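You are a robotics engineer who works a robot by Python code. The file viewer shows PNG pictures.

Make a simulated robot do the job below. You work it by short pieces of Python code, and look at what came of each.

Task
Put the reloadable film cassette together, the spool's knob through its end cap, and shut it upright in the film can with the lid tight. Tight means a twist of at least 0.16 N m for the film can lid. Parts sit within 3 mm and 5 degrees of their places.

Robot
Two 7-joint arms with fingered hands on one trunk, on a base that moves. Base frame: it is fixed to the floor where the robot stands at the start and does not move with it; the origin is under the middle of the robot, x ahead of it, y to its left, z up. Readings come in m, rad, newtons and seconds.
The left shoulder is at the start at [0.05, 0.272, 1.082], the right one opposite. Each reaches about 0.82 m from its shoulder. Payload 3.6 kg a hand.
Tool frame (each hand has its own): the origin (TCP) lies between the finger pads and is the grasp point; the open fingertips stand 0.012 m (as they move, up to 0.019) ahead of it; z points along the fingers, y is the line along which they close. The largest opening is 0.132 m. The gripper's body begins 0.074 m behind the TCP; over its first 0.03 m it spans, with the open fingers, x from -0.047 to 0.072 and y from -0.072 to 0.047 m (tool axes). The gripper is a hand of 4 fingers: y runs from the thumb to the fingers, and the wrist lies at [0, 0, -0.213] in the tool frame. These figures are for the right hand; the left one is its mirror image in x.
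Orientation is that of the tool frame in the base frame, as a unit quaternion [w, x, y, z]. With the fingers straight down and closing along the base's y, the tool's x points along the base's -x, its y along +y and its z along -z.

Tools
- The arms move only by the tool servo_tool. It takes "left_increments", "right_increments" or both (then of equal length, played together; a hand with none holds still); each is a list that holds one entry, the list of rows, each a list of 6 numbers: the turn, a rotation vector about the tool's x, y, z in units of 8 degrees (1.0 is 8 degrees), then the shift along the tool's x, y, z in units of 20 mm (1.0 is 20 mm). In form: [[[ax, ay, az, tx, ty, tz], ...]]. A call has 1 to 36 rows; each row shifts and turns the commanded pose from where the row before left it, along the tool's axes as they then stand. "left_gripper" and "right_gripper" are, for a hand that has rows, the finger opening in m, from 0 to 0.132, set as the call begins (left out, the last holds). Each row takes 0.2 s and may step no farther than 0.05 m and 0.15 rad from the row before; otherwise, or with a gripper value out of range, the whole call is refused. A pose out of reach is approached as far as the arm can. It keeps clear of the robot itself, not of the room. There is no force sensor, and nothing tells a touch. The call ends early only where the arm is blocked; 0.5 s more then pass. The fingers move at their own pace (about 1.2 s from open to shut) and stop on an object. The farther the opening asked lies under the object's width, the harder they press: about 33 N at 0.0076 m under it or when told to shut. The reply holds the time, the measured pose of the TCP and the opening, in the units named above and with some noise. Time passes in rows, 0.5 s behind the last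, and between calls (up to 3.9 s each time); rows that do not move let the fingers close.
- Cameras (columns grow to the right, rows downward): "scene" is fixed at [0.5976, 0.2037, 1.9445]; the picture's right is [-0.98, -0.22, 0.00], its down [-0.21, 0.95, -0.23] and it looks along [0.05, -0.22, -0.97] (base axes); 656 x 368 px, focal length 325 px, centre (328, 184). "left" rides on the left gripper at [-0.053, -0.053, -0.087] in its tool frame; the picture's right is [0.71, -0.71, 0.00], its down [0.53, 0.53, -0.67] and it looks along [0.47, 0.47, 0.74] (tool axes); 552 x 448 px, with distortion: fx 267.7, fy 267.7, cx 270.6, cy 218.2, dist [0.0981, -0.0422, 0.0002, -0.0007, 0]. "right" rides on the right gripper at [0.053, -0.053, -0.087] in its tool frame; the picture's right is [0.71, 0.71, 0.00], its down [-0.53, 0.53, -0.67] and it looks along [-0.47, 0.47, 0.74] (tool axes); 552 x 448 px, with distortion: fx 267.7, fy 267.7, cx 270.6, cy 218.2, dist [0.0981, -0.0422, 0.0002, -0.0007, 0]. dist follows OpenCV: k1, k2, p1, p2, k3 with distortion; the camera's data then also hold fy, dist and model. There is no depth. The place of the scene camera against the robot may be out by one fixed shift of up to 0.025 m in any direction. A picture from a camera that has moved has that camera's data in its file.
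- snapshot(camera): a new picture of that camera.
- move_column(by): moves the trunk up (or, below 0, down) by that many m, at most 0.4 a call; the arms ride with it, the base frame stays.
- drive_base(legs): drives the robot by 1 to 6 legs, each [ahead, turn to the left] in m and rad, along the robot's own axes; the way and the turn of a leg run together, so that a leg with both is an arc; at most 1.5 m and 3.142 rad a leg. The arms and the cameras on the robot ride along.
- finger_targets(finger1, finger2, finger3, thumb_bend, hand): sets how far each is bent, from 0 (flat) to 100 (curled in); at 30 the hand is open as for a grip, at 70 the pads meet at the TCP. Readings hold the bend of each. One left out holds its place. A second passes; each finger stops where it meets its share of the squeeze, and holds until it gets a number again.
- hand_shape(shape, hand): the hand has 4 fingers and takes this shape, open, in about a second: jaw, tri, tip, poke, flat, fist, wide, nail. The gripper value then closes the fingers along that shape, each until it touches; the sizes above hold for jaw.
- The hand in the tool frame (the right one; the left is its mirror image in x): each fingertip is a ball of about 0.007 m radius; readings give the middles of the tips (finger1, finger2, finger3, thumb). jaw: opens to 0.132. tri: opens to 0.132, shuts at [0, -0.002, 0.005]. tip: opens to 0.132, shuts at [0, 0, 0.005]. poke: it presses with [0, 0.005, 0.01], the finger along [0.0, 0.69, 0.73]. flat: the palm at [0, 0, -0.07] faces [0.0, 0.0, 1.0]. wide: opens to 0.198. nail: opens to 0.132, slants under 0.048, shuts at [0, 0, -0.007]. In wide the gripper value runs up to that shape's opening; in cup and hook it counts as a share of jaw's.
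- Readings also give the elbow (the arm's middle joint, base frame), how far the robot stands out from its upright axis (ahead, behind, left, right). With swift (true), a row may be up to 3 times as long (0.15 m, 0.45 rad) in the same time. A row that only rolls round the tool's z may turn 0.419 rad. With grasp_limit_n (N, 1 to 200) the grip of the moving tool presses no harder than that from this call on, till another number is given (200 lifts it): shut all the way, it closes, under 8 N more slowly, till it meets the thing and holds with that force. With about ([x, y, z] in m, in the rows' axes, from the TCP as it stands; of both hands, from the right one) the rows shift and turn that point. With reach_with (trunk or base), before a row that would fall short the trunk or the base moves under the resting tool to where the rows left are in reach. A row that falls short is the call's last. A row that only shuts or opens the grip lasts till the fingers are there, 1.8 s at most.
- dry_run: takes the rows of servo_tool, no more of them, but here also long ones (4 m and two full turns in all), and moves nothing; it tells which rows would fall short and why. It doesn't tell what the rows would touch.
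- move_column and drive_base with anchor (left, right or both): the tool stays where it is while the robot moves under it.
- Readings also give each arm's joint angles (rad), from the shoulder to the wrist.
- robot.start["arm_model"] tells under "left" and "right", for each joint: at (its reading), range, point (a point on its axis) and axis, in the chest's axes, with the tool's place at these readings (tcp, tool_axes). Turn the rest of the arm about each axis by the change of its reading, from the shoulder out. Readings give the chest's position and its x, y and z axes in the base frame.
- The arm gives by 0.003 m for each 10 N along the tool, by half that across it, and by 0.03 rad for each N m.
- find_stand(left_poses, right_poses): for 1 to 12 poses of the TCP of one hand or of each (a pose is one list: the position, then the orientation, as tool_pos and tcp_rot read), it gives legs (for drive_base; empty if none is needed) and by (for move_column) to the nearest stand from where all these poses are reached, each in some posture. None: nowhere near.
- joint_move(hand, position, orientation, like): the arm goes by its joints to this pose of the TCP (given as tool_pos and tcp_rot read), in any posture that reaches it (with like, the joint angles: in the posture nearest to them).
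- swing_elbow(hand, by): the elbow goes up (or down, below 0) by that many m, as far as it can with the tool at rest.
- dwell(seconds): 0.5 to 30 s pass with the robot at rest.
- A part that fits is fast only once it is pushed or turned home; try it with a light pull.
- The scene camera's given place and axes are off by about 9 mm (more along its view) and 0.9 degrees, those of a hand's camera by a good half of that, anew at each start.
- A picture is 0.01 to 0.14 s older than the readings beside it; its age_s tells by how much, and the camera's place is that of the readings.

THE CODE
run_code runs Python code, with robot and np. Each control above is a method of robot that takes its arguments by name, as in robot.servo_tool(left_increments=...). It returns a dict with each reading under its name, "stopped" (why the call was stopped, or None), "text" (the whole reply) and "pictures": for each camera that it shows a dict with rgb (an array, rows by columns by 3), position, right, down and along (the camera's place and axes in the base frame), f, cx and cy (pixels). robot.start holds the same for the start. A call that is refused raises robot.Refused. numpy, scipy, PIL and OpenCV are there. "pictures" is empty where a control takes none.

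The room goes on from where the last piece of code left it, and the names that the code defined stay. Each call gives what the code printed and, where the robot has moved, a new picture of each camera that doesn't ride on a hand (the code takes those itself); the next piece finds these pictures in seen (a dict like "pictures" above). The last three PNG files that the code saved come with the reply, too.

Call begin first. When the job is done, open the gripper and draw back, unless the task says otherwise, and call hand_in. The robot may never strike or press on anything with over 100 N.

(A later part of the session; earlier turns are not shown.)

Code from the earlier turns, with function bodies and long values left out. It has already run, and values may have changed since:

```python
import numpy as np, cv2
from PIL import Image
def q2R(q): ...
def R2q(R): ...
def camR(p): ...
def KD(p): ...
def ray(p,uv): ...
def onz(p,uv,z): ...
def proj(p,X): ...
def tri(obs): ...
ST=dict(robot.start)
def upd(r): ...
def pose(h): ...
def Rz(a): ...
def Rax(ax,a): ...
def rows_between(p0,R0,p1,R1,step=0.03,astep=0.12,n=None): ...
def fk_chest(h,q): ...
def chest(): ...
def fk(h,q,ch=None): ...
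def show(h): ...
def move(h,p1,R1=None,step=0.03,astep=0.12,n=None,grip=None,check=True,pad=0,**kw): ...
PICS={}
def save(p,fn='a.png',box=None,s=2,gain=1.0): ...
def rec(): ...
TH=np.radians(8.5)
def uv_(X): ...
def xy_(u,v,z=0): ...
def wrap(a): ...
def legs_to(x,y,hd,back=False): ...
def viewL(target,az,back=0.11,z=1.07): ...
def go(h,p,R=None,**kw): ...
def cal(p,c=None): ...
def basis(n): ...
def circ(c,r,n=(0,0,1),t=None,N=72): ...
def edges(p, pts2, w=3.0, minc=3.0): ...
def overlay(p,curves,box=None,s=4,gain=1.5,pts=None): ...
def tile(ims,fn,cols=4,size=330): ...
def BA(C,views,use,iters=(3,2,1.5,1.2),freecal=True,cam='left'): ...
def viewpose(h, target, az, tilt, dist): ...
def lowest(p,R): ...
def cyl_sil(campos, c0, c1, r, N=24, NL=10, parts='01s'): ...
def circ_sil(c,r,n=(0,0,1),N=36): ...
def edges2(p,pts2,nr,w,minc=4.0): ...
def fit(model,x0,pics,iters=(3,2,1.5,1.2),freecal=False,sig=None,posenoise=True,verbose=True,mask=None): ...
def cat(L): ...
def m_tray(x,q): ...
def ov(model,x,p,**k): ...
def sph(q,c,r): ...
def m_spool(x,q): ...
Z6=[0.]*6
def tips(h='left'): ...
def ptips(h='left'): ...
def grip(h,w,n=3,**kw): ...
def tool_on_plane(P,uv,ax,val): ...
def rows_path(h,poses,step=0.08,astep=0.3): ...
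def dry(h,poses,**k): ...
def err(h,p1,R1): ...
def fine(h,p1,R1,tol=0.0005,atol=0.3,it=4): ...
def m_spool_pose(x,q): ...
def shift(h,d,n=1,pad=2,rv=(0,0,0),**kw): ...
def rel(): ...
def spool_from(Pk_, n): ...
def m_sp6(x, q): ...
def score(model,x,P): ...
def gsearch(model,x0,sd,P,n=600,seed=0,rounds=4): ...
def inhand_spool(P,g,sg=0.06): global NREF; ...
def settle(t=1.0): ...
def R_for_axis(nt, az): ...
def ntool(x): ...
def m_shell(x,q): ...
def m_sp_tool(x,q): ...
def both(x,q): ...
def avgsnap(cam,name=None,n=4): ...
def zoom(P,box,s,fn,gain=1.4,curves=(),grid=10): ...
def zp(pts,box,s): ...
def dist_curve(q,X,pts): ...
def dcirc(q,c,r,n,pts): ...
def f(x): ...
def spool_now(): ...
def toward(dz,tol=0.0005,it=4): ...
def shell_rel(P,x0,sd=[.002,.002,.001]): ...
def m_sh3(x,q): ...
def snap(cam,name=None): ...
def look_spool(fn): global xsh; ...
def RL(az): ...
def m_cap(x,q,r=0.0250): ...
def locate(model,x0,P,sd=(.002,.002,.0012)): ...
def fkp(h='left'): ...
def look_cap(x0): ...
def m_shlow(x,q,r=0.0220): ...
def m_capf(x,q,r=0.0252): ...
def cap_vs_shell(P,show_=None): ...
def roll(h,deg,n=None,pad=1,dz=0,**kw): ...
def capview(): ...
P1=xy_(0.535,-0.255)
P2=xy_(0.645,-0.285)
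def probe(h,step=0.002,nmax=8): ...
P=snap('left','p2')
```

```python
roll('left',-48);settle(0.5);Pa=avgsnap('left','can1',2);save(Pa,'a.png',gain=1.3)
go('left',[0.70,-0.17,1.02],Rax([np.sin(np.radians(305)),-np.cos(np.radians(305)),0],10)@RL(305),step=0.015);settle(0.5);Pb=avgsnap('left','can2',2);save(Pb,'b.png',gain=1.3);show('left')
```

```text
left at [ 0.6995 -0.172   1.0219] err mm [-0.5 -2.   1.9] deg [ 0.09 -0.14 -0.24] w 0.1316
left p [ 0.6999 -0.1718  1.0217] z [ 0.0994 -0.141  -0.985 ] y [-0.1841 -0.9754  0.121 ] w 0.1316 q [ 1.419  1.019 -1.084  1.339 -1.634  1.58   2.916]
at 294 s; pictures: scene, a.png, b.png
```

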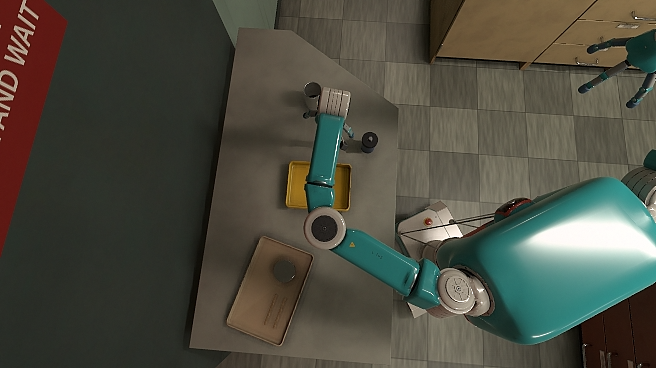

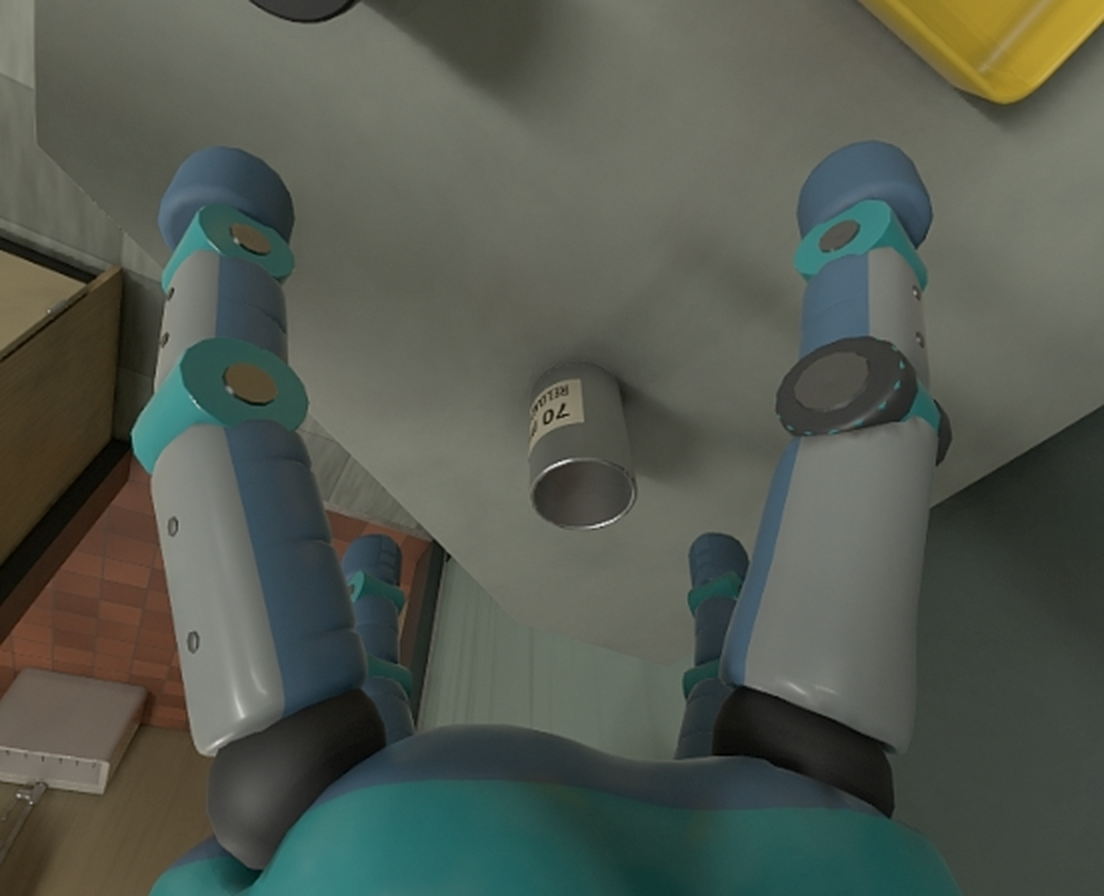

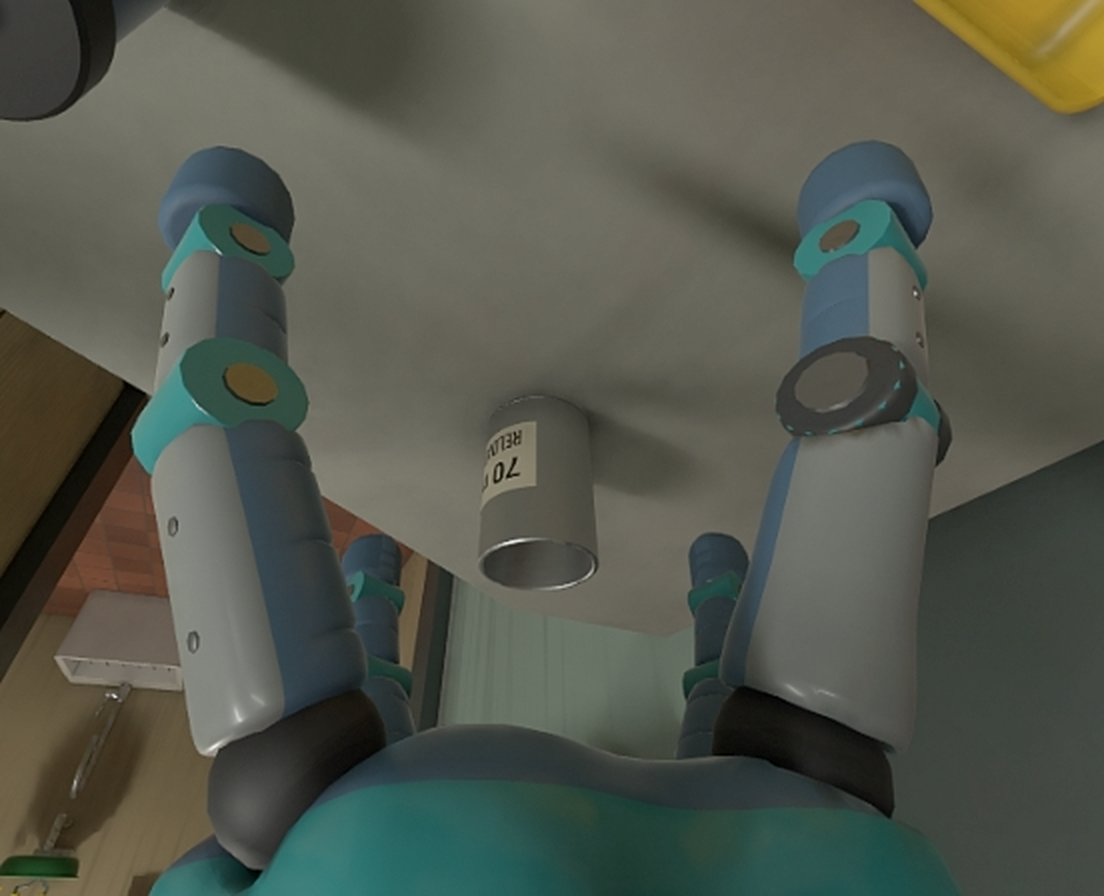

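```python
X,res=tri([(cal(Pa),(583/2,492/2)),(cal(Pb),(538/2,564/2))]);print(X,res)
def m_can(x,q):
    c=q['position']
    return cat([cyl_sil(c,[x[0],x[1],0.902],x[:3],x[3],NL=14),circ_sil(x[:3],x[4])])
x,s=gsearch(m_can,np.r_[X,0.029,0.027],[.003,.003,.003,.0007,.0007],[Pa,Pb],n=400)
xcan=fit(m_can,x,[Pa,Pb],iters=(1.5,1),sig=[.003,.003,.003,.001,.001])
tile([ov(m_can,xcan,p_,s=6) for p_ in(Pa,Pb)],'a.png',cols=2,size=600)
go('left',[0.70,-0.12,1.09],RL(260),step=0.02)
LID=np.array([0.7396,0.2757,0.9225])
go('left',[LID[0],LID[1],1.05],RL(150),step=0.03,grip=0.09)
go('left',[LID[0],LID[1],0.95],RL(150),step=0.015);settle(0.5);show('left');ptips()
def m_lid(x,q,r=0.0323):
    return cyl_sil(q['position'],x[:3]-[0,0,0.0147],x[:3]-[0,0,0.0004],r,NL=3,N=40)
P=avgsnap('left','l1',2);xl=locate(m_lid,LID,P,sd=(.002,.002,.0007));print(xl,(xl-P['tp'])*1000,P['tp'],P['tp_read'],P['fk'])
Image.fromarray(ov(m_lid,xl,P,box=[0,0,552,448],s=2)).save('b.png')
```

```text
[ 0.7767 -0.2891  0.9898] [array([0.1, 0. ]), array([-0.1, -0. ])]
x [ 0.7787 -0.2923  0.9885  0.0292  0.0266] cal [] rms 0.299 n 173
left at [ 0.6999 -0.1192  1.0904] err mm [-0.1  0.8  0.4] deg [0.15 0.05 0.08] w 0.1316
left at [0.7396 0.2761 1.0472] err mm [ 0.   0.4 -2.8] deg [-0.58  0.04  0.17] w 0.0874
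left at [0.7403 0.2778 0.9494] err mm [ 0.7  2.1 -0.6] deg [-0.1  -0.13 -0.18] w 0.0874
left p [0.7401 0.2778 0.9498] z [ 0.0022 -0.0017 -1.    ] y [-0.2558  0.9667 -0.0022] w 0.0874 q [ 0.951  2.168 -1.401  1.862 -1.183  1.103 -0.55 ]
jaw [43.0, 43.0, 43.0, 45.0] w 0.0874 [[-51.1, -0.6, 5.0], [-0.2, 51.0, 5.1], [50.9, 0.0, 4.2], [0.3, -51.9, 4.7]]
[0.7396 0.2753 0.9221] [ -0.0742  -1.0554 -26.3283] [0.7397 0.2764 0.9484] [0.7402 0.2779 0.9499] [0.7402 0.2779 0.9508]
at 303 s; pictures: scene, a.png, b.png
```

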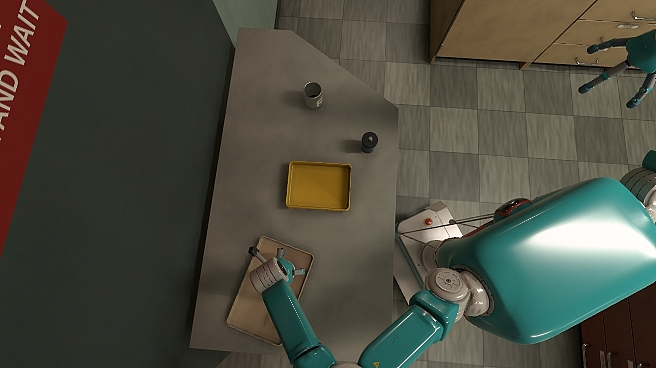

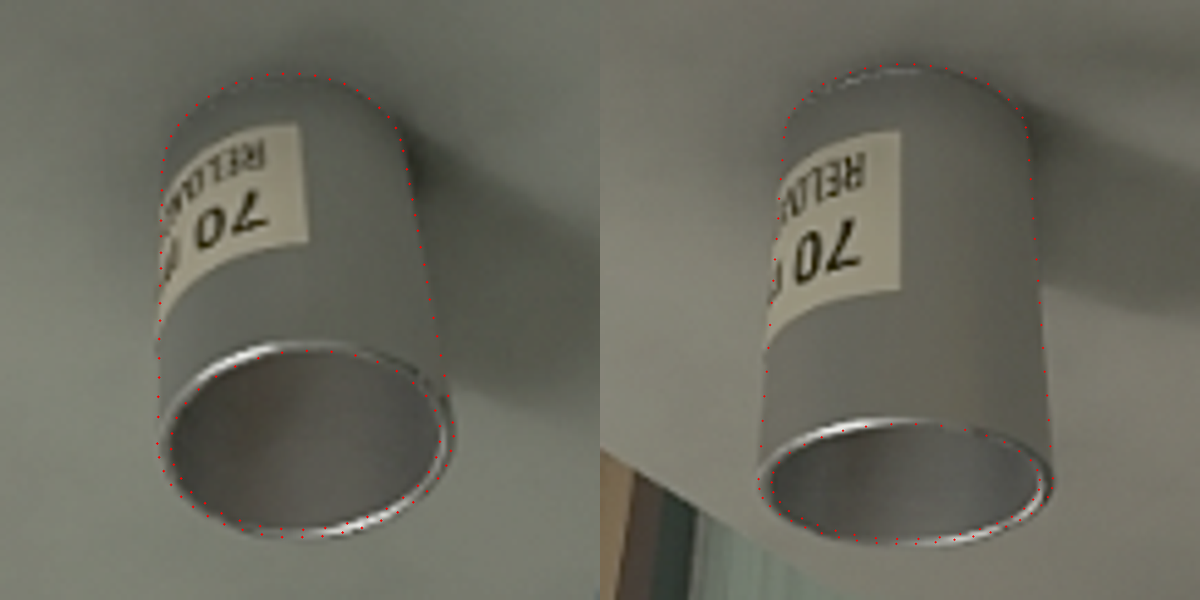

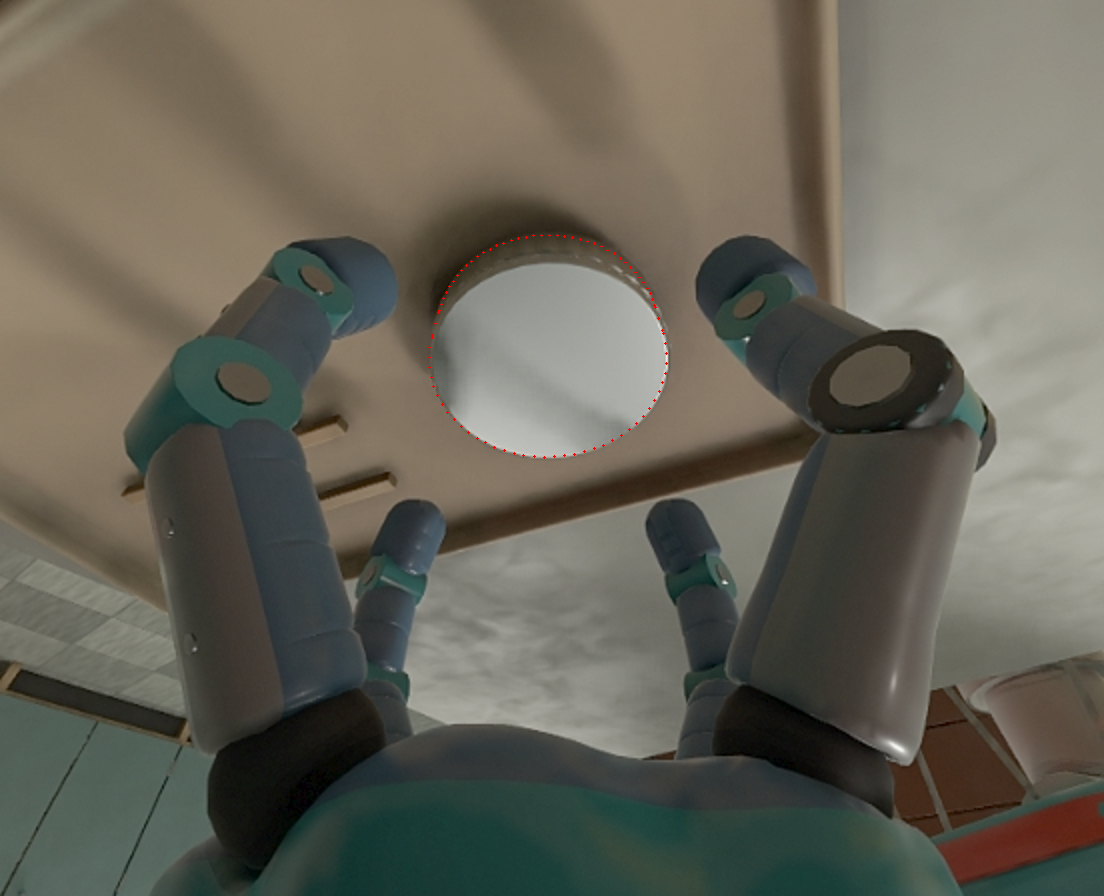

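```python
grip('left',0.08,n=2)
shift('left',[-0.0002,-0.0014,-0.0268],n=6,pad=4);settle(0.5)
P=snap('left');xl=locate(m_lid,LID,P,sd=(.002,.002,.0007));print((xl-P['tp'])*1000,P['tp'],P['fk'])
ims=[ov(m_lid,xl,P,box=[160,100,390,310],s=3)]
grip('left',0.045,n=8,grasp_limit_n=15);settle(0.5)
shift('left',[0,0,0.03],n=4,pad=3);settle(0.5);ptips()
P=snap('left');ims.append(overlay(P,[],box=[160,100,390,310],s=3))
tile(ims,'a.png',cols=2,size=690)
```

```text
jaw [46.0, 46.0, 46.0, 46.0] w 0.0789 [[-46.1, -0.4, 5.2], [0.0, 46.2, 5.4], [46.5, -0.7, 5.1], [0.4, -46.2, 4.5]]
shift [ -0.2  -1.4 -26.8] moved [  0.5  -2.3 -28.3] rot [0. 0. 0.] at [0.7407 0.2755 0.9216]
[-0.9277  1.9013  0.947 ] [0.7405 0.275  0.922 ] [0.7409 0.275  0.9225]
jaw [52.0, 52.0, 52.0, 52.0] w 0.0596 [[-35.7, 0.2, 4.9], [-0.3, 36.8, 5.3], [36.9, 0.0, 4.9], [0.1, -34.5, 4.9]]
shift [ 0.  0. 30.] moved [ 0.7 -1.4 30.6] rot [0. 0. 0.] at [0.7414 0.2741 0.9522]
jaw [52.0, 52.0, 52.0, 52.0] w 0.0596 [[-35.7, 0.2, 4.9], [-0.3, 36.8, 5.3], [36.9, 0.0, 4.9], [0.1, -34.5, 4.9]]
at 311 s; pictures: scene, a.png
```

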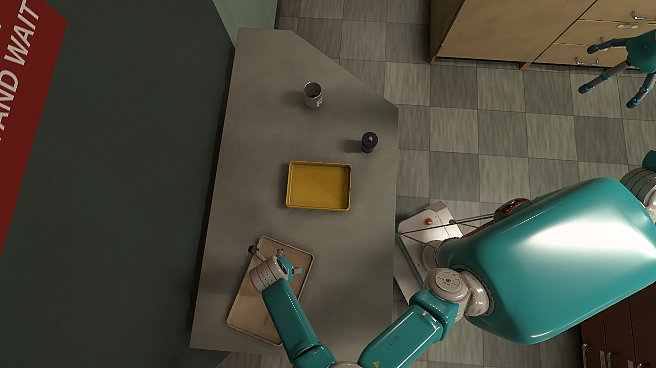

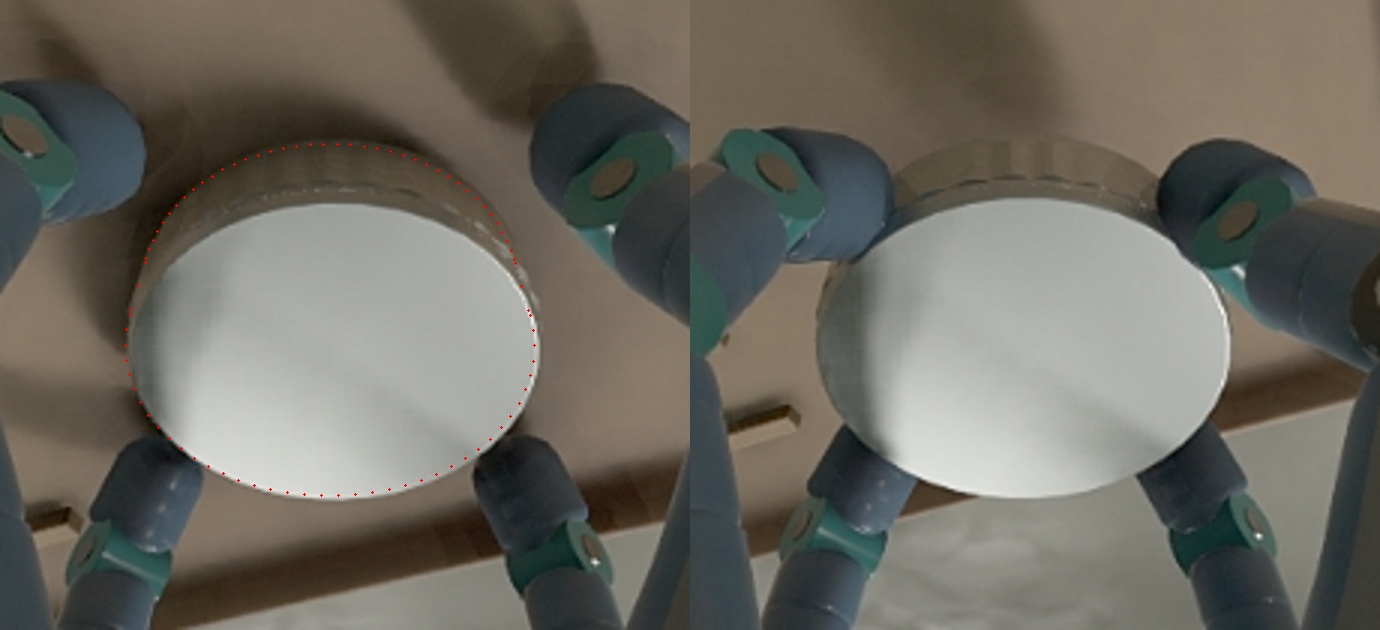

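```python
shift('left',[0,0,0.09],n=5,pad=0)
go('left',[P2[0],P2[1],1.04],RL(235),step=0.025)
go('left',[P2[0],P2[1],0.95],RL(235),step=0.015);settle(0.5);show('left')
save(snap('left'),'a.png',gain=1.3)
p=fkp();shift('left',[0,0,0.9225-p[2]],n=4,pad=3)
lag=probe('left')
```

```text
shift [ 0.  0. 90.] moved [-0.6  2.  90.1] rot [0.45 0.06 0.  ] at [0.7407 0.2761 1.0421]
left at [ 0.679  -0.1883  1.0407] err mm [-1.  -1.8  0.7] deg [-0.05 -0.41 -0.18] w 0.0596
left at [ 0.6822 -0.1863  0.9495] err mm [ 2.2  0.2 -0.5] deg [-0.09  0.07  0.23] w 0.0598
left p [ 0.6822 -0.1862  0.9497] z [-0.0013 -0.0015 -1.    ] y [-0.9841 -0.1776  0.0015] w 0.0598 q [ 1.393  0.853 -1.182  1.129 -1.59   1.587  1.642]
shift [  0.    0.  -28.3] moved [ -1.4   0.6 -28.4] rot [0. 0. 0.] at [ 0.6808 -0.1856  0.9213]
0 fk z 0.9213 read 0.9186 lag mm 0.2
1 fk z 0.9192 read 0.9187 lag mm 0.1
2 fk z 0.917 read 0.9159 lag mm -0.0
3 fk z 0.9161 read 0.9136 lag mm 1.0
4 fk z 0.9173 read 0.9133 lag mm 4.3
at 329 s; pictures: scene, a.png
```

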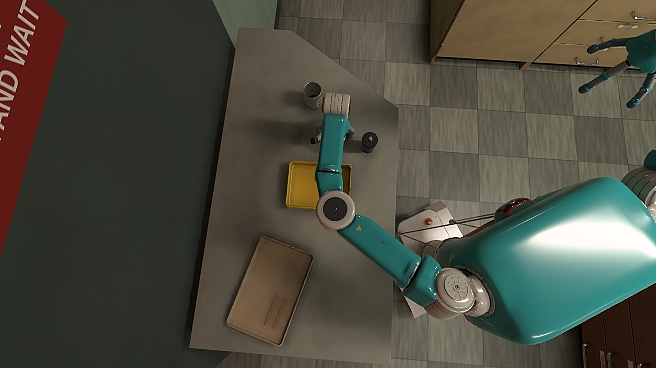

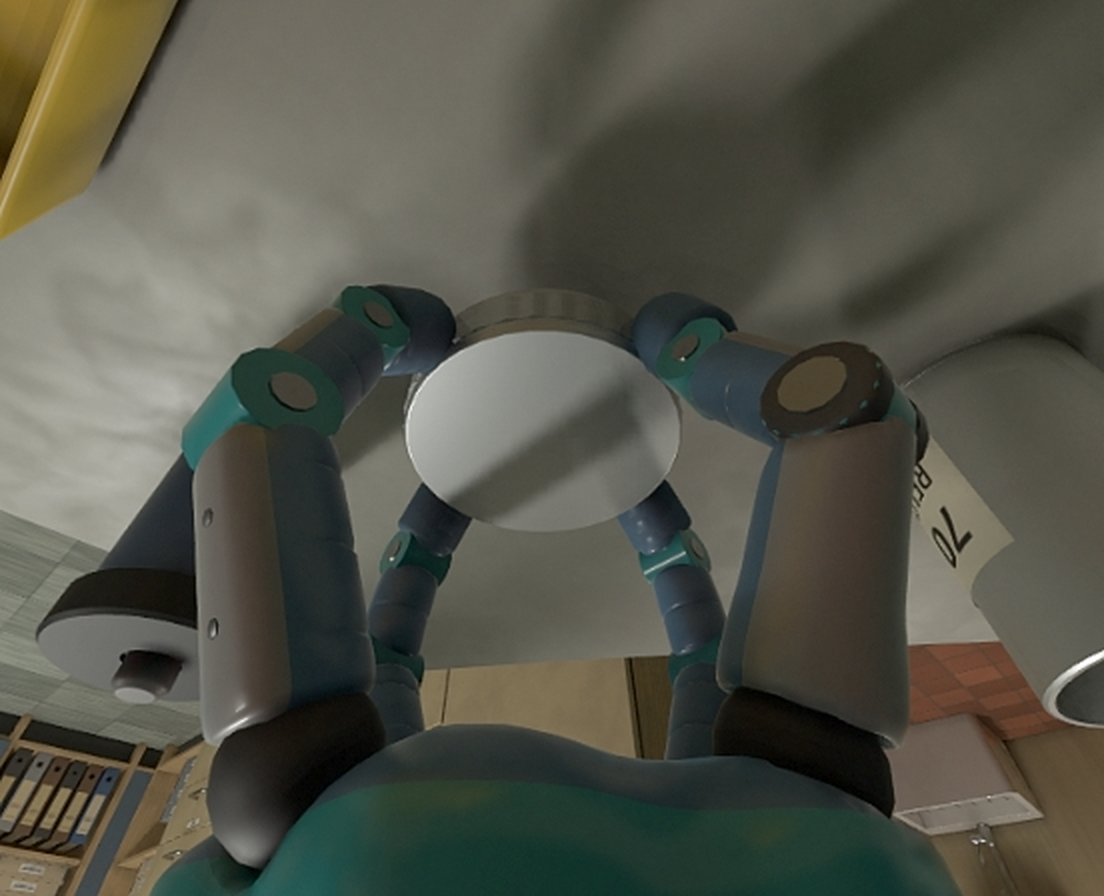

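```python
shift('left',[0,0,0.0035],pad=2)
grip('left',0.085,n=5)
shift('left',[0,0,0.05],n=4,pad=2);settle(0.5);save(snap('left'),'a.png',gain=1.3,s=1.5)
shift('left',[0,0,0.12],n=5,pad=0)
go('left',[0.56,-0.07,1.16],RL(150),step=0.03);show('left')
r=upd(robot.drive_base(legs=[[-0.15,0]]));print(ST['robot x, y, heading'],ST['stands out'])
print(uv_(np.r_[ST['robot x, y, heading'][:2],0]))
```

```text
shift [0.  0.  3.5] moved [0.1 0.2 0.4] rot [ 0.07  0.09 -0.  ] at [ 0.6797 -0.1864  0.9137]
jaw [44.0, 44.0, 44.0, 45.0] w 0.0839 [[-48.9, -0.2, 5.0], [0.5, 49.0, 4.6], [49.3, 0.3, 5.2], [-0.1, -49.1, 5.0]]
shift [ 0.  0. 50.] moved [-0.4 -0.8 50.6] rot [0. 0. 0.] at [ 0.6795 -0.1871  0.9639]
shift [  0.   0. 120.] moved [  2.2  -0.8 119.9] rot [-0.01  0.16 -0.  ] at [ 0.6817 -0.1879  1.0835]
left at [ 0.5599 -0.0686  1.1606] err mm [-0.1  1.4  0.6] deg [-0.11 -0.01 -0.41] w 0.084
left p [ 0.5599 -0.0686  1.1606] z [ 0.0003 -0.002  -1.    ] y [-0.2519  0.9677 -0.002 ] w 0.084 q [ 1.78   1.257 -1.164  1.784 -1.138  1.836  0.59 ]
[0.0002, 0.2144, -0.909] [0.517, 0.259, 0.555, 0.543]
[0.0319 0.212  0.    ]
at 340 s; pictures: scene, a.png
```

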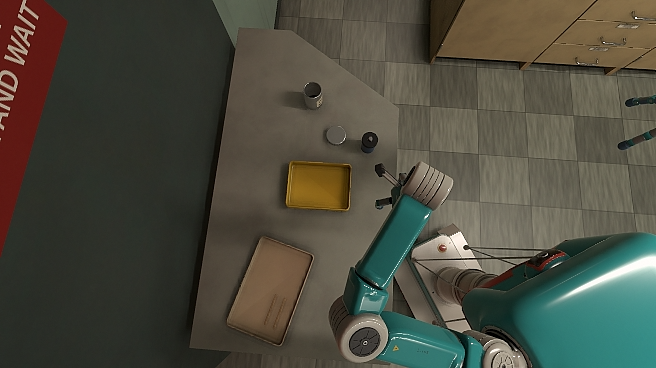

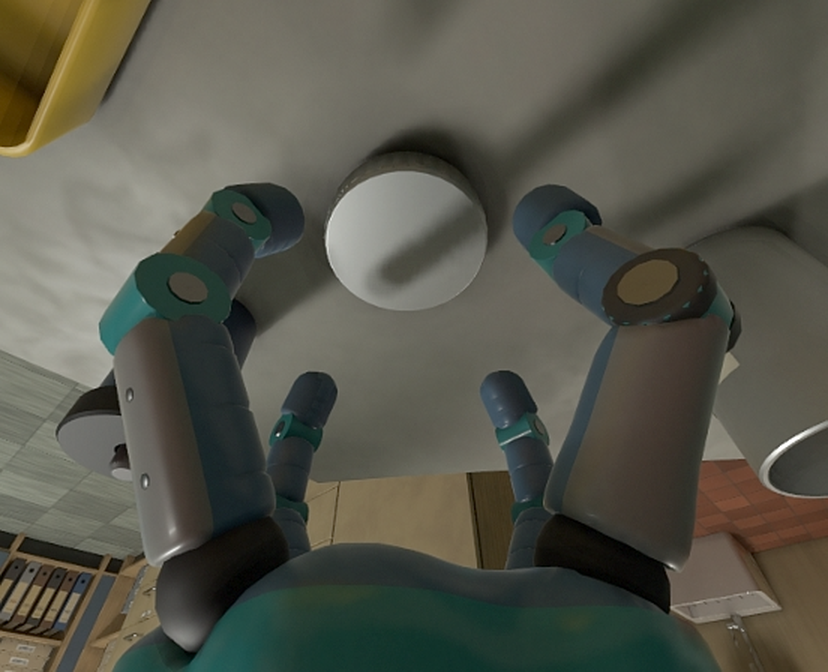

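```python
t=xy_(0.01,-0.46)
legs=legs_to(t[0],t[1],TH-np.radians(15));print(legs)
r=upd(robot.drive_base(legs=legs));print(ST['robot x, y, heading'],ST['stands out'])
print(uv_(np.r_[ST['robot x, y, heading'][:2],0]),np.degrees(ST['robot x, y, heading'][2]))
save(snap('right'),'a.png',gain=1.3)
```

```text
[[0, -0.5460027199066113], [0.672371802848979, 0], [0, 1.3415563185269797]]
[0.0658, -0.522, -0.145] [0.516, 0.259, 0.556, 0.542]
[-0.0121 -0.526   0.    ] -8.307888029396937
at 349 s; pictures: scene, a.png
```

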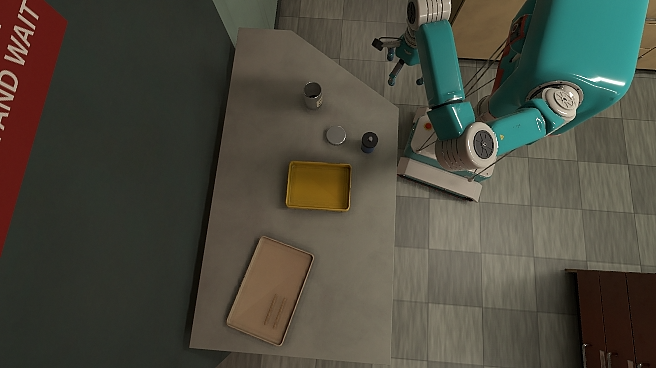

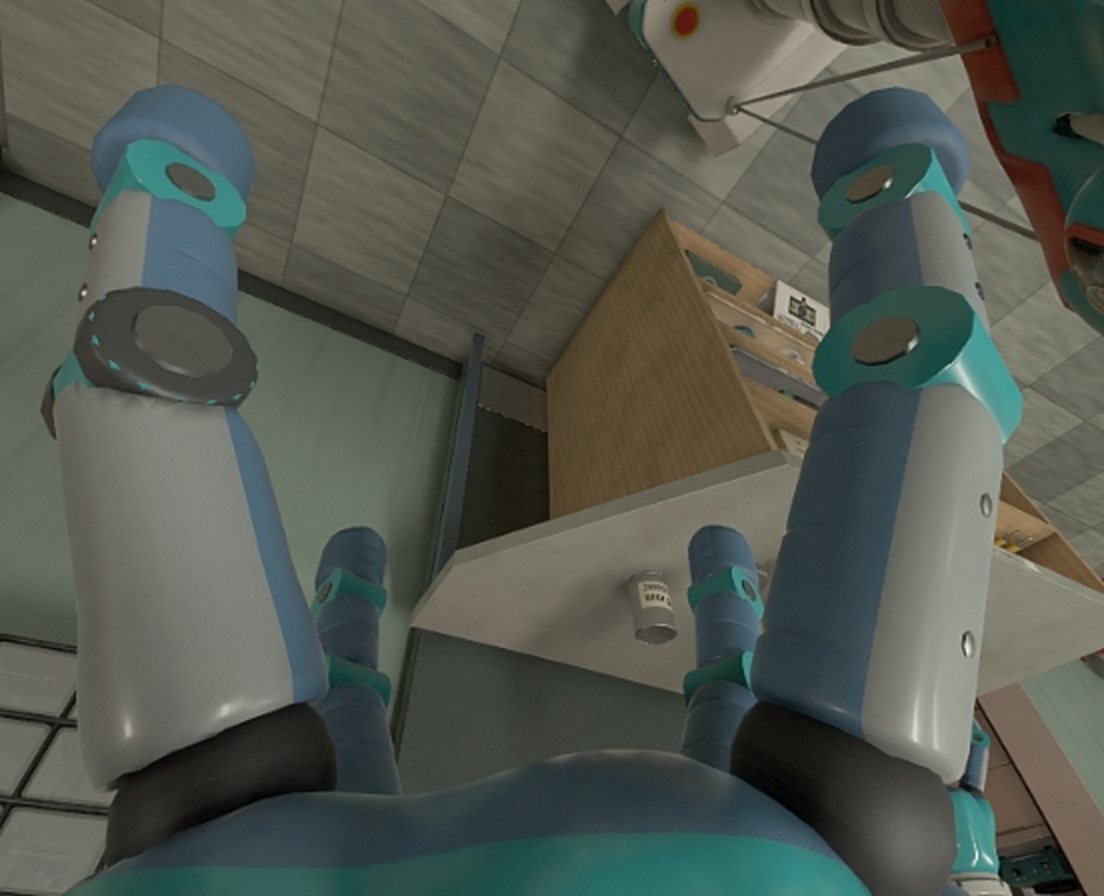

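```python
P=snap('right')
print(uv_(onz(P,(662/2,210/2),0)),uv_(onz(P,(548/2,378/2),0)),uv_(onz(P,(655/2,634/2),0.9885)),uv_(onz(P,(716/2,154/2),0.12)))
r=upd(robot.drive_base(legs=[[0,0.06],[0.14,0]]));print(ST['robot x, y, heading'],ST['stands out'])
x,y,hd=ST['robot x, y, heading'];c=np.array([x,y,0])+Rz(np.degrees(hd))@[0.25,0.235,0];print('front-left corner',uv_(c))
P=snap('right');save(P,'a.png',gain=1.3)
sh=fk('left',ST['left_joint angles'])[2][1];print('shoulder',sh,np.linalg.norm((sh-xcan[:3])[:2]))
```

```text
[ 0.4459 -0.4048 -0.    ] [ 1.0182 -0.414   0.    ] [ 0.7137 -0.4217  0.9885] [ 0.2799 -0.416   0.12  ]
[0.2104, -0.5386, -0.085] [0.515, 0.26, 0.556, 0.542]
front-left corner [ 0.426 -0.393  0.   ]
shoulder [ 0.2782 -0.2638  1.1723] 0.5013092738527954
at 351 s; pictures: scene, a.png
```

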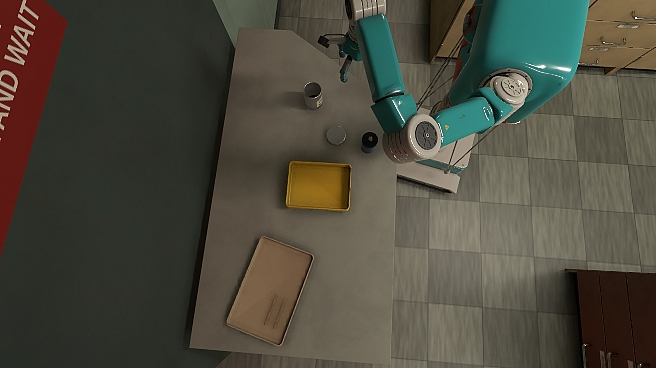

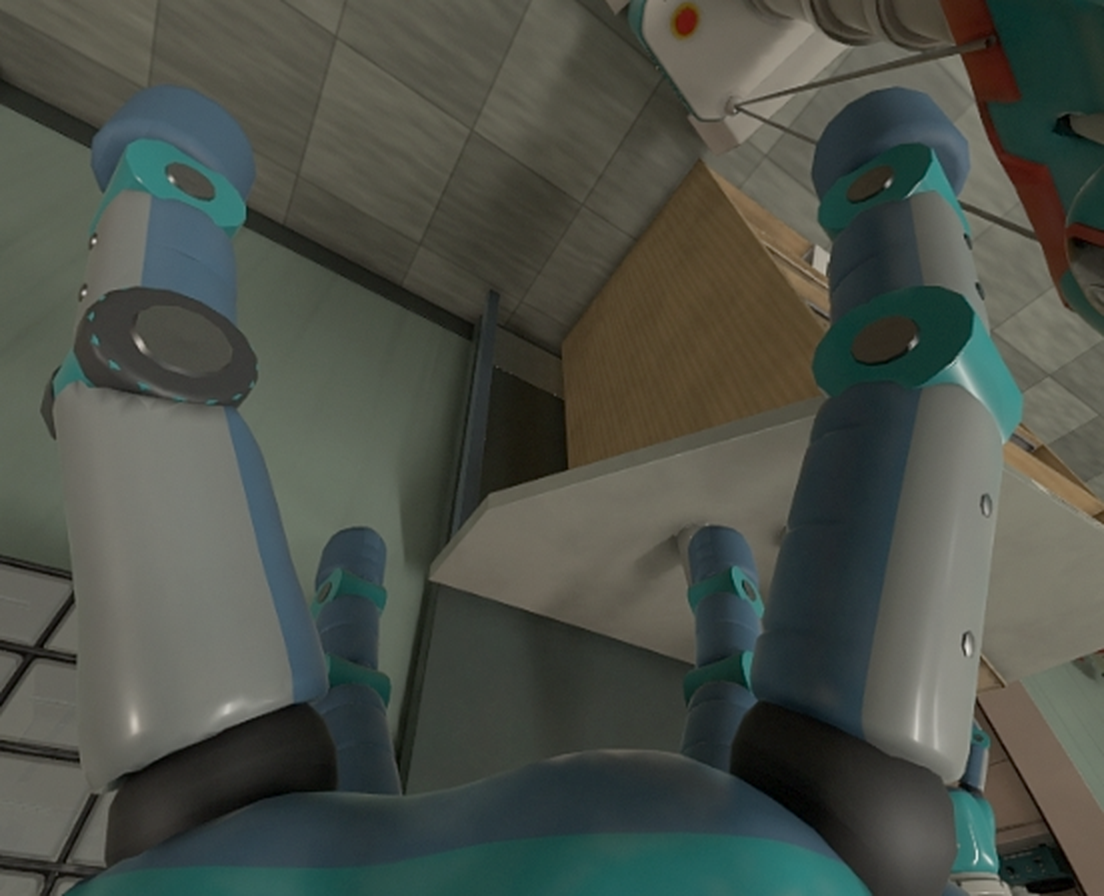

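```python
grip('left',0.132,n=1,grasp_limit_n=200)
go('left',[0.7787,-0.2923,1.10],RL(200),step=0.03);show('left')
go('left',[0.7787,-0.2923,1.025],RL(200),step=0.015);settle(0.5)
cp=[avgsnap('left','cn200',2)]
for az in (110,20):
    roll('left',90);settle(0.5);cp.append(avgsnap('left','cn%d'%az,2));show('left')
roll('left',-270);settle(0.5);cp.append(avgsnap('left','cn290',2));show('left')
for p_ in cp: print(p_['tp'],p_['fk'])
tile([ov(m_can,xcan,p_,box=[195,85,350,240],s=4) for p_ in cp],'a.png',cols=2,size=620)
```

```text
jaw [30.0, 30.0, 30.0, 30.0] w 0.1319 [[-73.1, 0.0, 5.7], [-0.5, 72.9, 6.2], [72.5, -0.3, 4.8], [0.1, -73.7, 6.3]]
left at [ 0.7824 -0.2928  1.0998] err mm [ 3.7 -0.5 -0.2] deg [-0.04 -0.16  0.09] w 0.1319
left p [ 0.7824 -0.2928  1.0998] z [ 0.0028 -0.0006 -1.    ] y [-0.907   0.4212 -0.0028] w 0.1319 q [ 1.682  0.998 -1.255  1.251 -1.368  1.772  0.29 ]
left at [ 0.775 -0.292  1.023] err mm [-3.7  0.3 -2. ] deg [-0.04 -0.16  0.09] w 0.1319
left p [ 0.7747 -0.2905  1.0257] z [-0.0039  0.0009 -1.    ] y [ 0.4255  0.905  -0.0009] w 0.1319 q [ 1.506  1.007 -1.22   1.377 -1.459  1.66  -1.229]
left p [ 0.7757 -0.2926  1.0247] z [-0.0044 -0.0005 -1.    ] y [ 0.9058 -0.4237 -0.0038] w 0.1319 q [ 1.475  0.997 -1.162  1.377 -1.491  1.688 -2.793]
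left p [ 0.776  -0.2925  1.0245] z [-0.0074  0.0037 -1.    ] y [-0.4273 -0.9041 -0.0002] w 0.1319 q [ 1.576  1.019 -1.325  1.372 -1.395  1.614  1.904]
[ 0.7749 -0.291   1.0248] [ 0.774  -0.2913  1.027 ]
[ 0.7754 -0.2918  1.0246] [ 0.7755 -0.2919  1.0267]
[ 0.7761 -0.2935  1.026 ] [ 0.7758 -0.2924  1.0275]
[ 0.7752 -0.2918  1.0249] [ 0.775  -0.2936  1.0266]
at 369 s; pictures: scene, a.png
```

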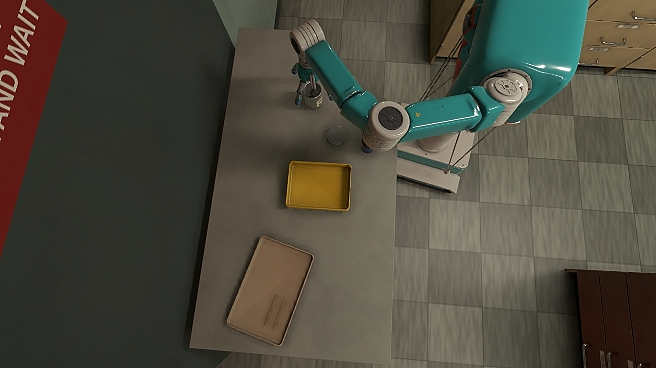

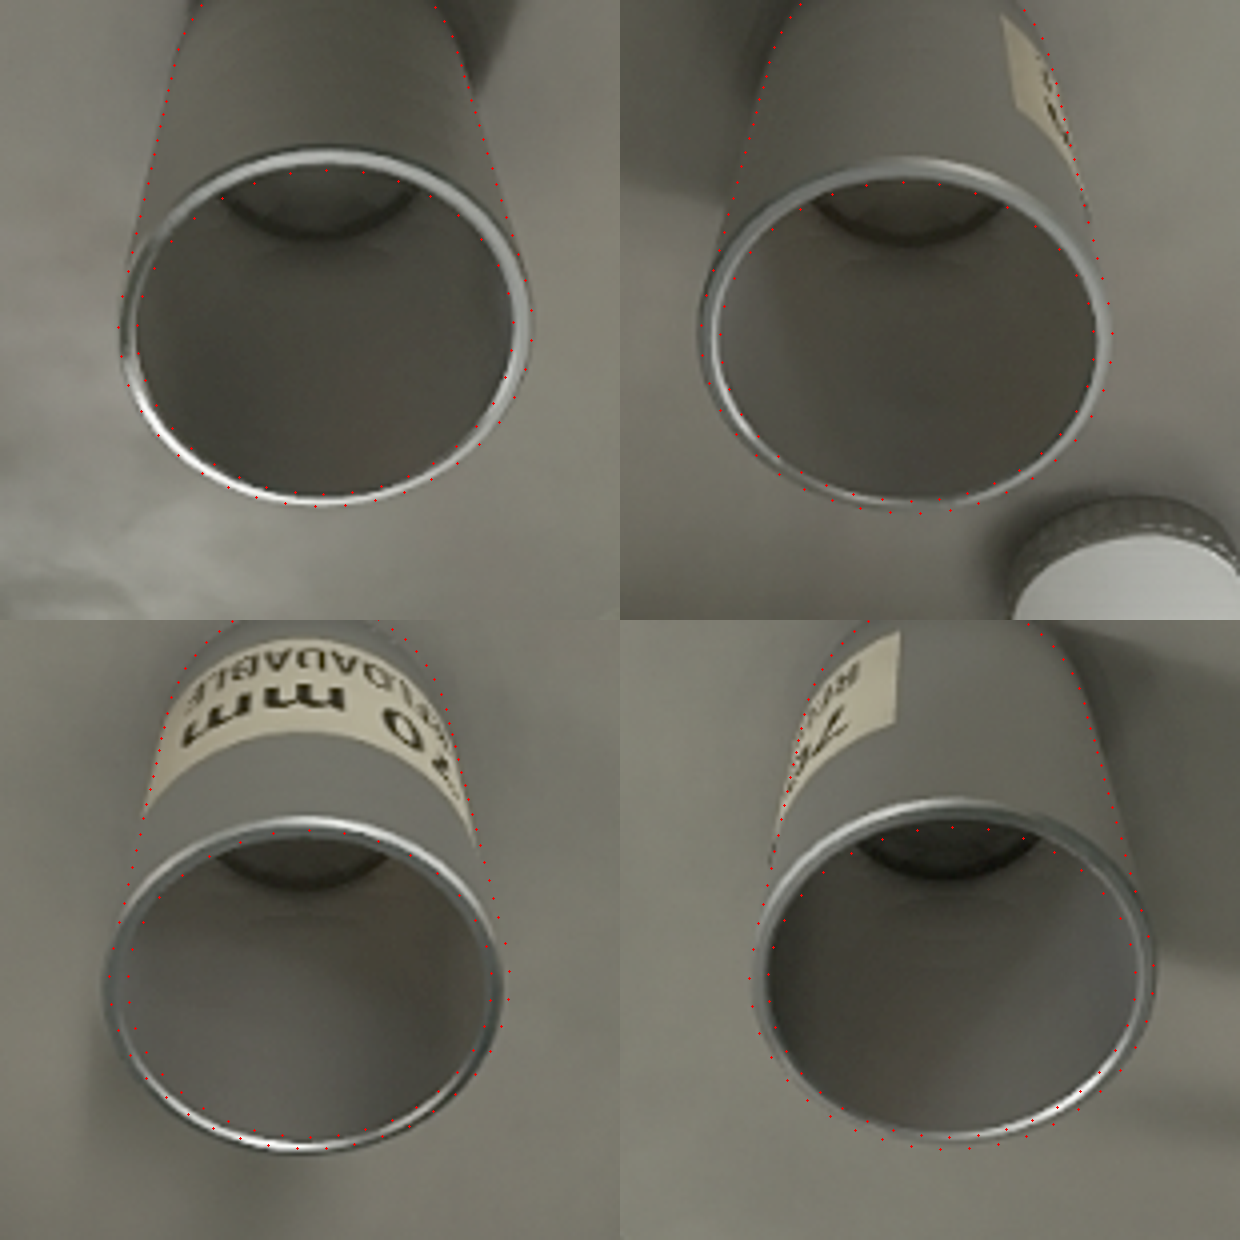

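```python
xcan=fit(m_can,xcan,cp,iters=(2,1.5,1),sig=[.003,.003,.003,.001,.001],posenoise=True)
CAS=np.array([0.5675,-0.172,0.9747])
go('left',[0.70,-0.25,1.06],RL(200),step=0.02)
go('left',[CAS[0],CAS[1],1.05],RL(190),step=0.02,grip=0.04)
go('left',[CAS[0],CAS[1],1.005],RL(190),step=0.012);settle(0.5);show('left');ptips()
def m_cas(x,q,r=0.0252):
    c=q['position']
    return cat([cyl_sil(c,x[:3]-[0,0,0.0107],x[:3]-[0,0,0.0006],r,parts='01s',N=36,NL=2),cyl_sil(c,x[:3]-[0,0,0.0725],x[:3]-[0,0,0.03],0.022,parts='0s',N=16,NL=8)])
P=avgsnap('left','k10',2);xk=locate(m_cas,CAS,P,sd=(.003,.003,.0006));print(xk,(xk-P['tp'])*1000,P['tp'],P['fk'])
Image.fromarray(ov(m_cas,xk,P,box=[130,60,420,330],s=3.5)).save('a.png')
Q=PICS['s2'];print(tool_on_plane(Q,(241,192),1,-0.008),tool_on_plane(Q,(203.5,216),1,-0.009))
```

```text
x [ 0.7788 -0.2922  0.9878  0.0294  0.0271] cal [] rms 0.338 n 335
left at [ 0.6986 -0.2499  1.06  ] err mm [-1.4  0.1  0. ] deg [-0.36 -0.5  -0.16] w 0.1319
left at [ 0.5684 -0.172   1.0504] err mm [0.9 0.  0.4] deg [ 0.21 -0.15  0.03] w 0.0378
left at [ 0.5649 -0.1726  1.0065] err mm [-2.6 -0.6  1.5] deg [0.   0.   0.18] w 0.0387
left p [ 0.5663 -0.174   1.0064] z [ 0.0008  0.0027 -1.    ] y [-0.821   0.571   0.0008] w 0.0387 q [ 1.271  1.792 -1.161  2.281 -1.325  1.438  0.271]
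jaw [58.0, 58.0, 58.0, 58.0] w 0.0387 [[-26.3, 0.1, 5.6], [0.4, 26.5, 4.5], [26.2, 0.0, 5.0], [0.0, -26.6, 5.0]]
[ 0.5691 -0.1727  0.9769] [  2.5353   1.2603 -29.4279] [ 0.5666 -0.1739  1.0063] [ 0.5652 -0.1736  1.008 ]
[-0.0249 -0.008  -0.0092] [-0.0381 -0.009  -0.0346]
at 377 s; pictures: scene, a.png
```

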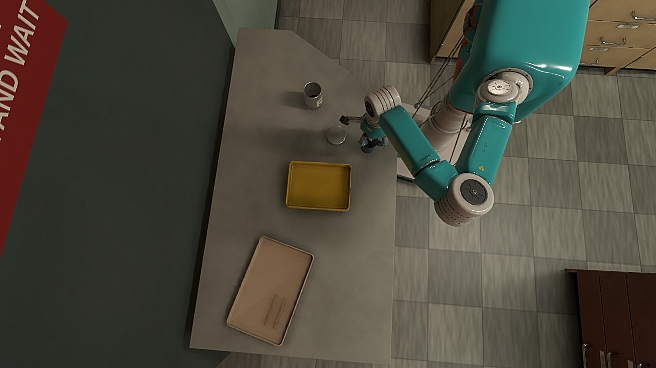

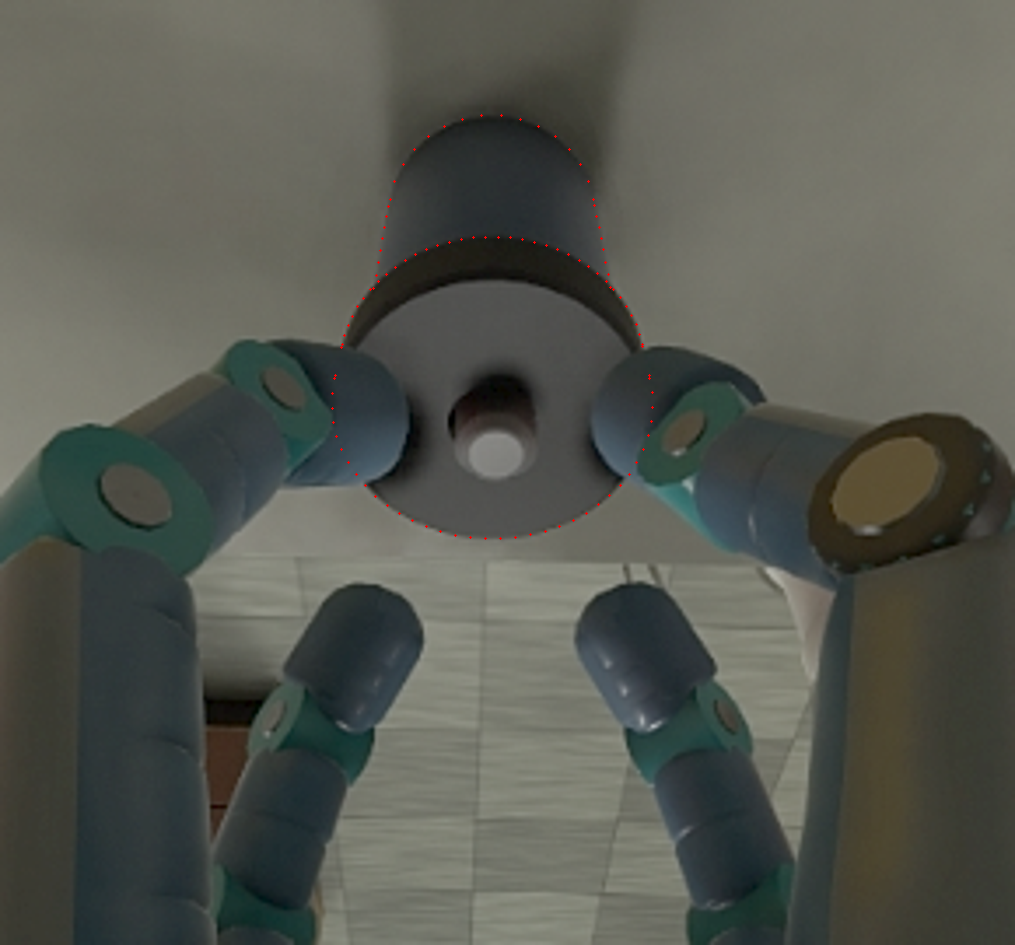

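```python
grip('left',0.02,n=3)
shift('left',[0.0016,0.0011,-0.0145],n=4,pad=4);settle(0.5)
P=snap('left');xk=locate(m_cas,xk,P,sd=(.002,.002,.0006));print(xk,(xk-P['tp'])*1000,P['tp'],P['fk'])
ims=[ov(m_cas,xk,P,box=[190,110,350,280],s=4)]
lag=probe('left',0.0015,6);ptips()
P=snap('left');xk=locate(m_cas,xk,P,sd=(.002,.002,.0006));print(xk,(xk-P['tp'])*1000,P['tp'],P['fk'])
ims.append(ov(m_cas,xk,P,box=[190,110,350,280],s=4));tile(ims,'a.png',cols=2,size=640)
```

```text
jaw [64.0, 64.0, 64.0, 64.0] w 0.0194 [[-17.4, -0.3, 6.4], [0.0, 17.1, 4.8], [17.3, -0.5, 4.9], [-0.6, -15.8, 5.1]]
shift [  1.6   1.1 -14.5] moved [ -0.2   2.  -15.5] rot [0. 0. 0.] at [ 0.5661 -0.172   0.991 ]
[ 0.5676 -0.1721  0.9753] [  0.7748  -0.3246 -15.4596] [ 0.5668 -0.1718  0.9907] [ 0.5666 -0.1719  0.9929]
0 fk z 0.9912 read 0.9888 lag mm -0.2
1 fk z 0.9899 read 0.9893 lag mm -0.1
2 fk z 0.9896 read 0.989 lag mm 1.1
3 fk z 0.9893 read 0.9879 lag mm 2.3
jaw [64.0, 64.0, 64.0, 64.0] w 0.0212 [[-16.7, 0.3, 5.1], [0.0, 17.1, 4.8], [17.3, -0.5, 4.9], [0.0, -17.1, 4.5]]
[ 0.5672 -0.1724  0.9767] [ -0.1652  -0.314  -12.3841] [ 0.5674 -0.1721  0.9891] [ 0.567  -0.1722  0.9893]
at 385 s; pictures: scene, a.png
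```

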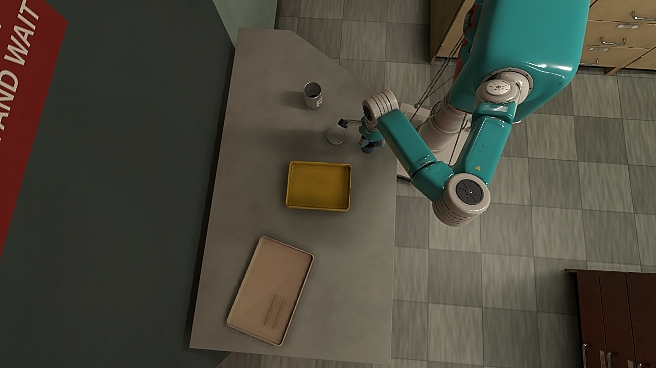

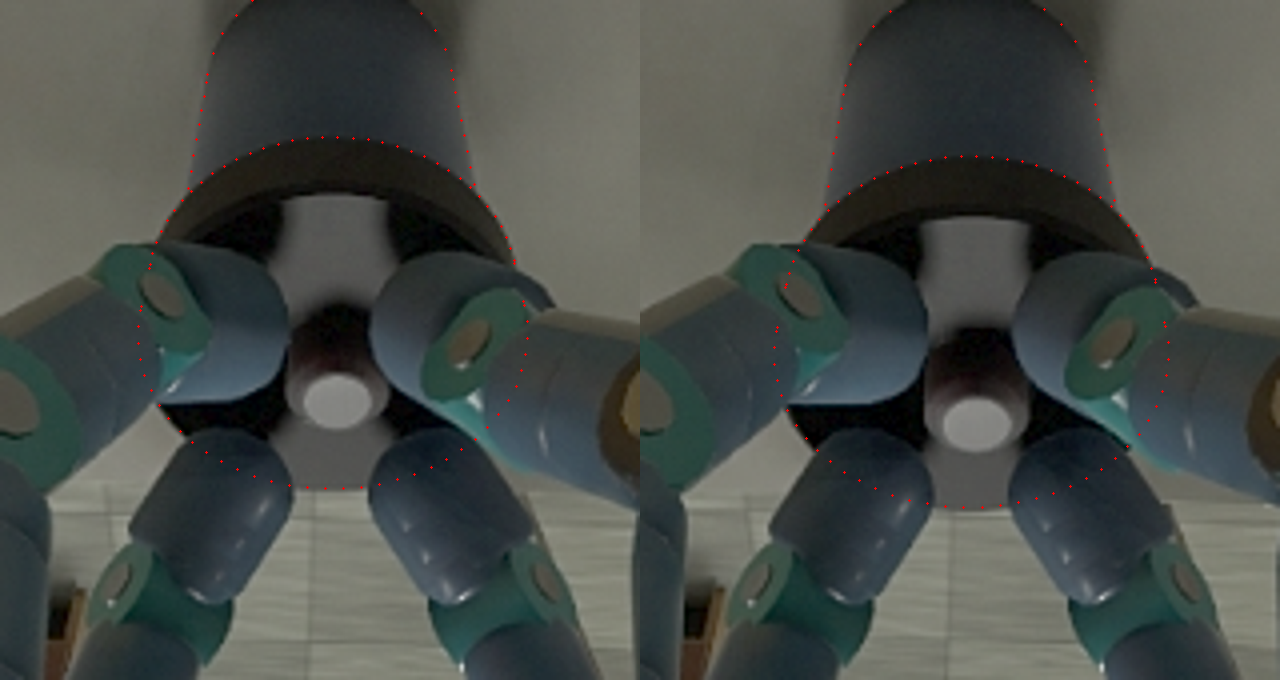

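```python
shift('left',[0,-0.0005,0.002],pad=3)
grip('left',0.0,n=8,grasp_limit_n=15);settle(0.5);ptips()
P=snap('left');ims=[overlay(P,[],box=[190,100,350,280],s=4)]
shift('left',[0,0,0.011],n=4,pad=3);settle(1.0);ptips()
P=snap('left');xk2=locate(m_cas,xk+[0,0,0.007],P,sd=(.002,.002,.002));print(xk2,(xk2-P['tp'])*1000,P['tp'],P['fk'])
ims.append(ov(m_cas,xk2,P,box=[190,100,350,280],s=4));tile(ims,'a.png',cols=2,size=640)
```

```text
shift [ 0.  -0.5  2. ] moved [-0.4  0.  -0.1] rot [-0.11  0.2   0.  ] at [ 0.5674 -0.1717  0.9878]
jaw [70.0, 70.0, 70.0, 68.0] w 0.0083 [[-9.4, -0.2, 4.3], [0.2, 6.7, 3.5], [8.6, 0.3, 3.8], [-0.4, -7.1, 3.0]]
jaw [70.0, 70.0, 70.0, 68.0] w 0.0083 [[-9.4, -0.2, 4.3], [0.2, 6.7, 3.5], [8.6, 0.3, 3.8], [-0.4, -7.1, 3.0]]
shift [ 0.  0. 11.] moved [-0.9 -1.1  7.9] rot [-0.    0.26 -0.  ] at [ 0.5665 -0.1736  0.9985]
jaw [70.0, 71.0, 70.0, 70.0] w 0.0002 [[-5.9, 0.0, 5.3], [0.3, 3.1, 4.6], [4.9, 0.6, 6.6], [0.1, -6.4, 5.6]]
[ 0.5687 -0.1726  0.9757] [  1.2921   0.6029 -22.0157] [ 0.5674 -0.1732  0.9977] [ 0.5678 -0.1723  1.0005]
at 391 s; pictures: scene, a.png
```

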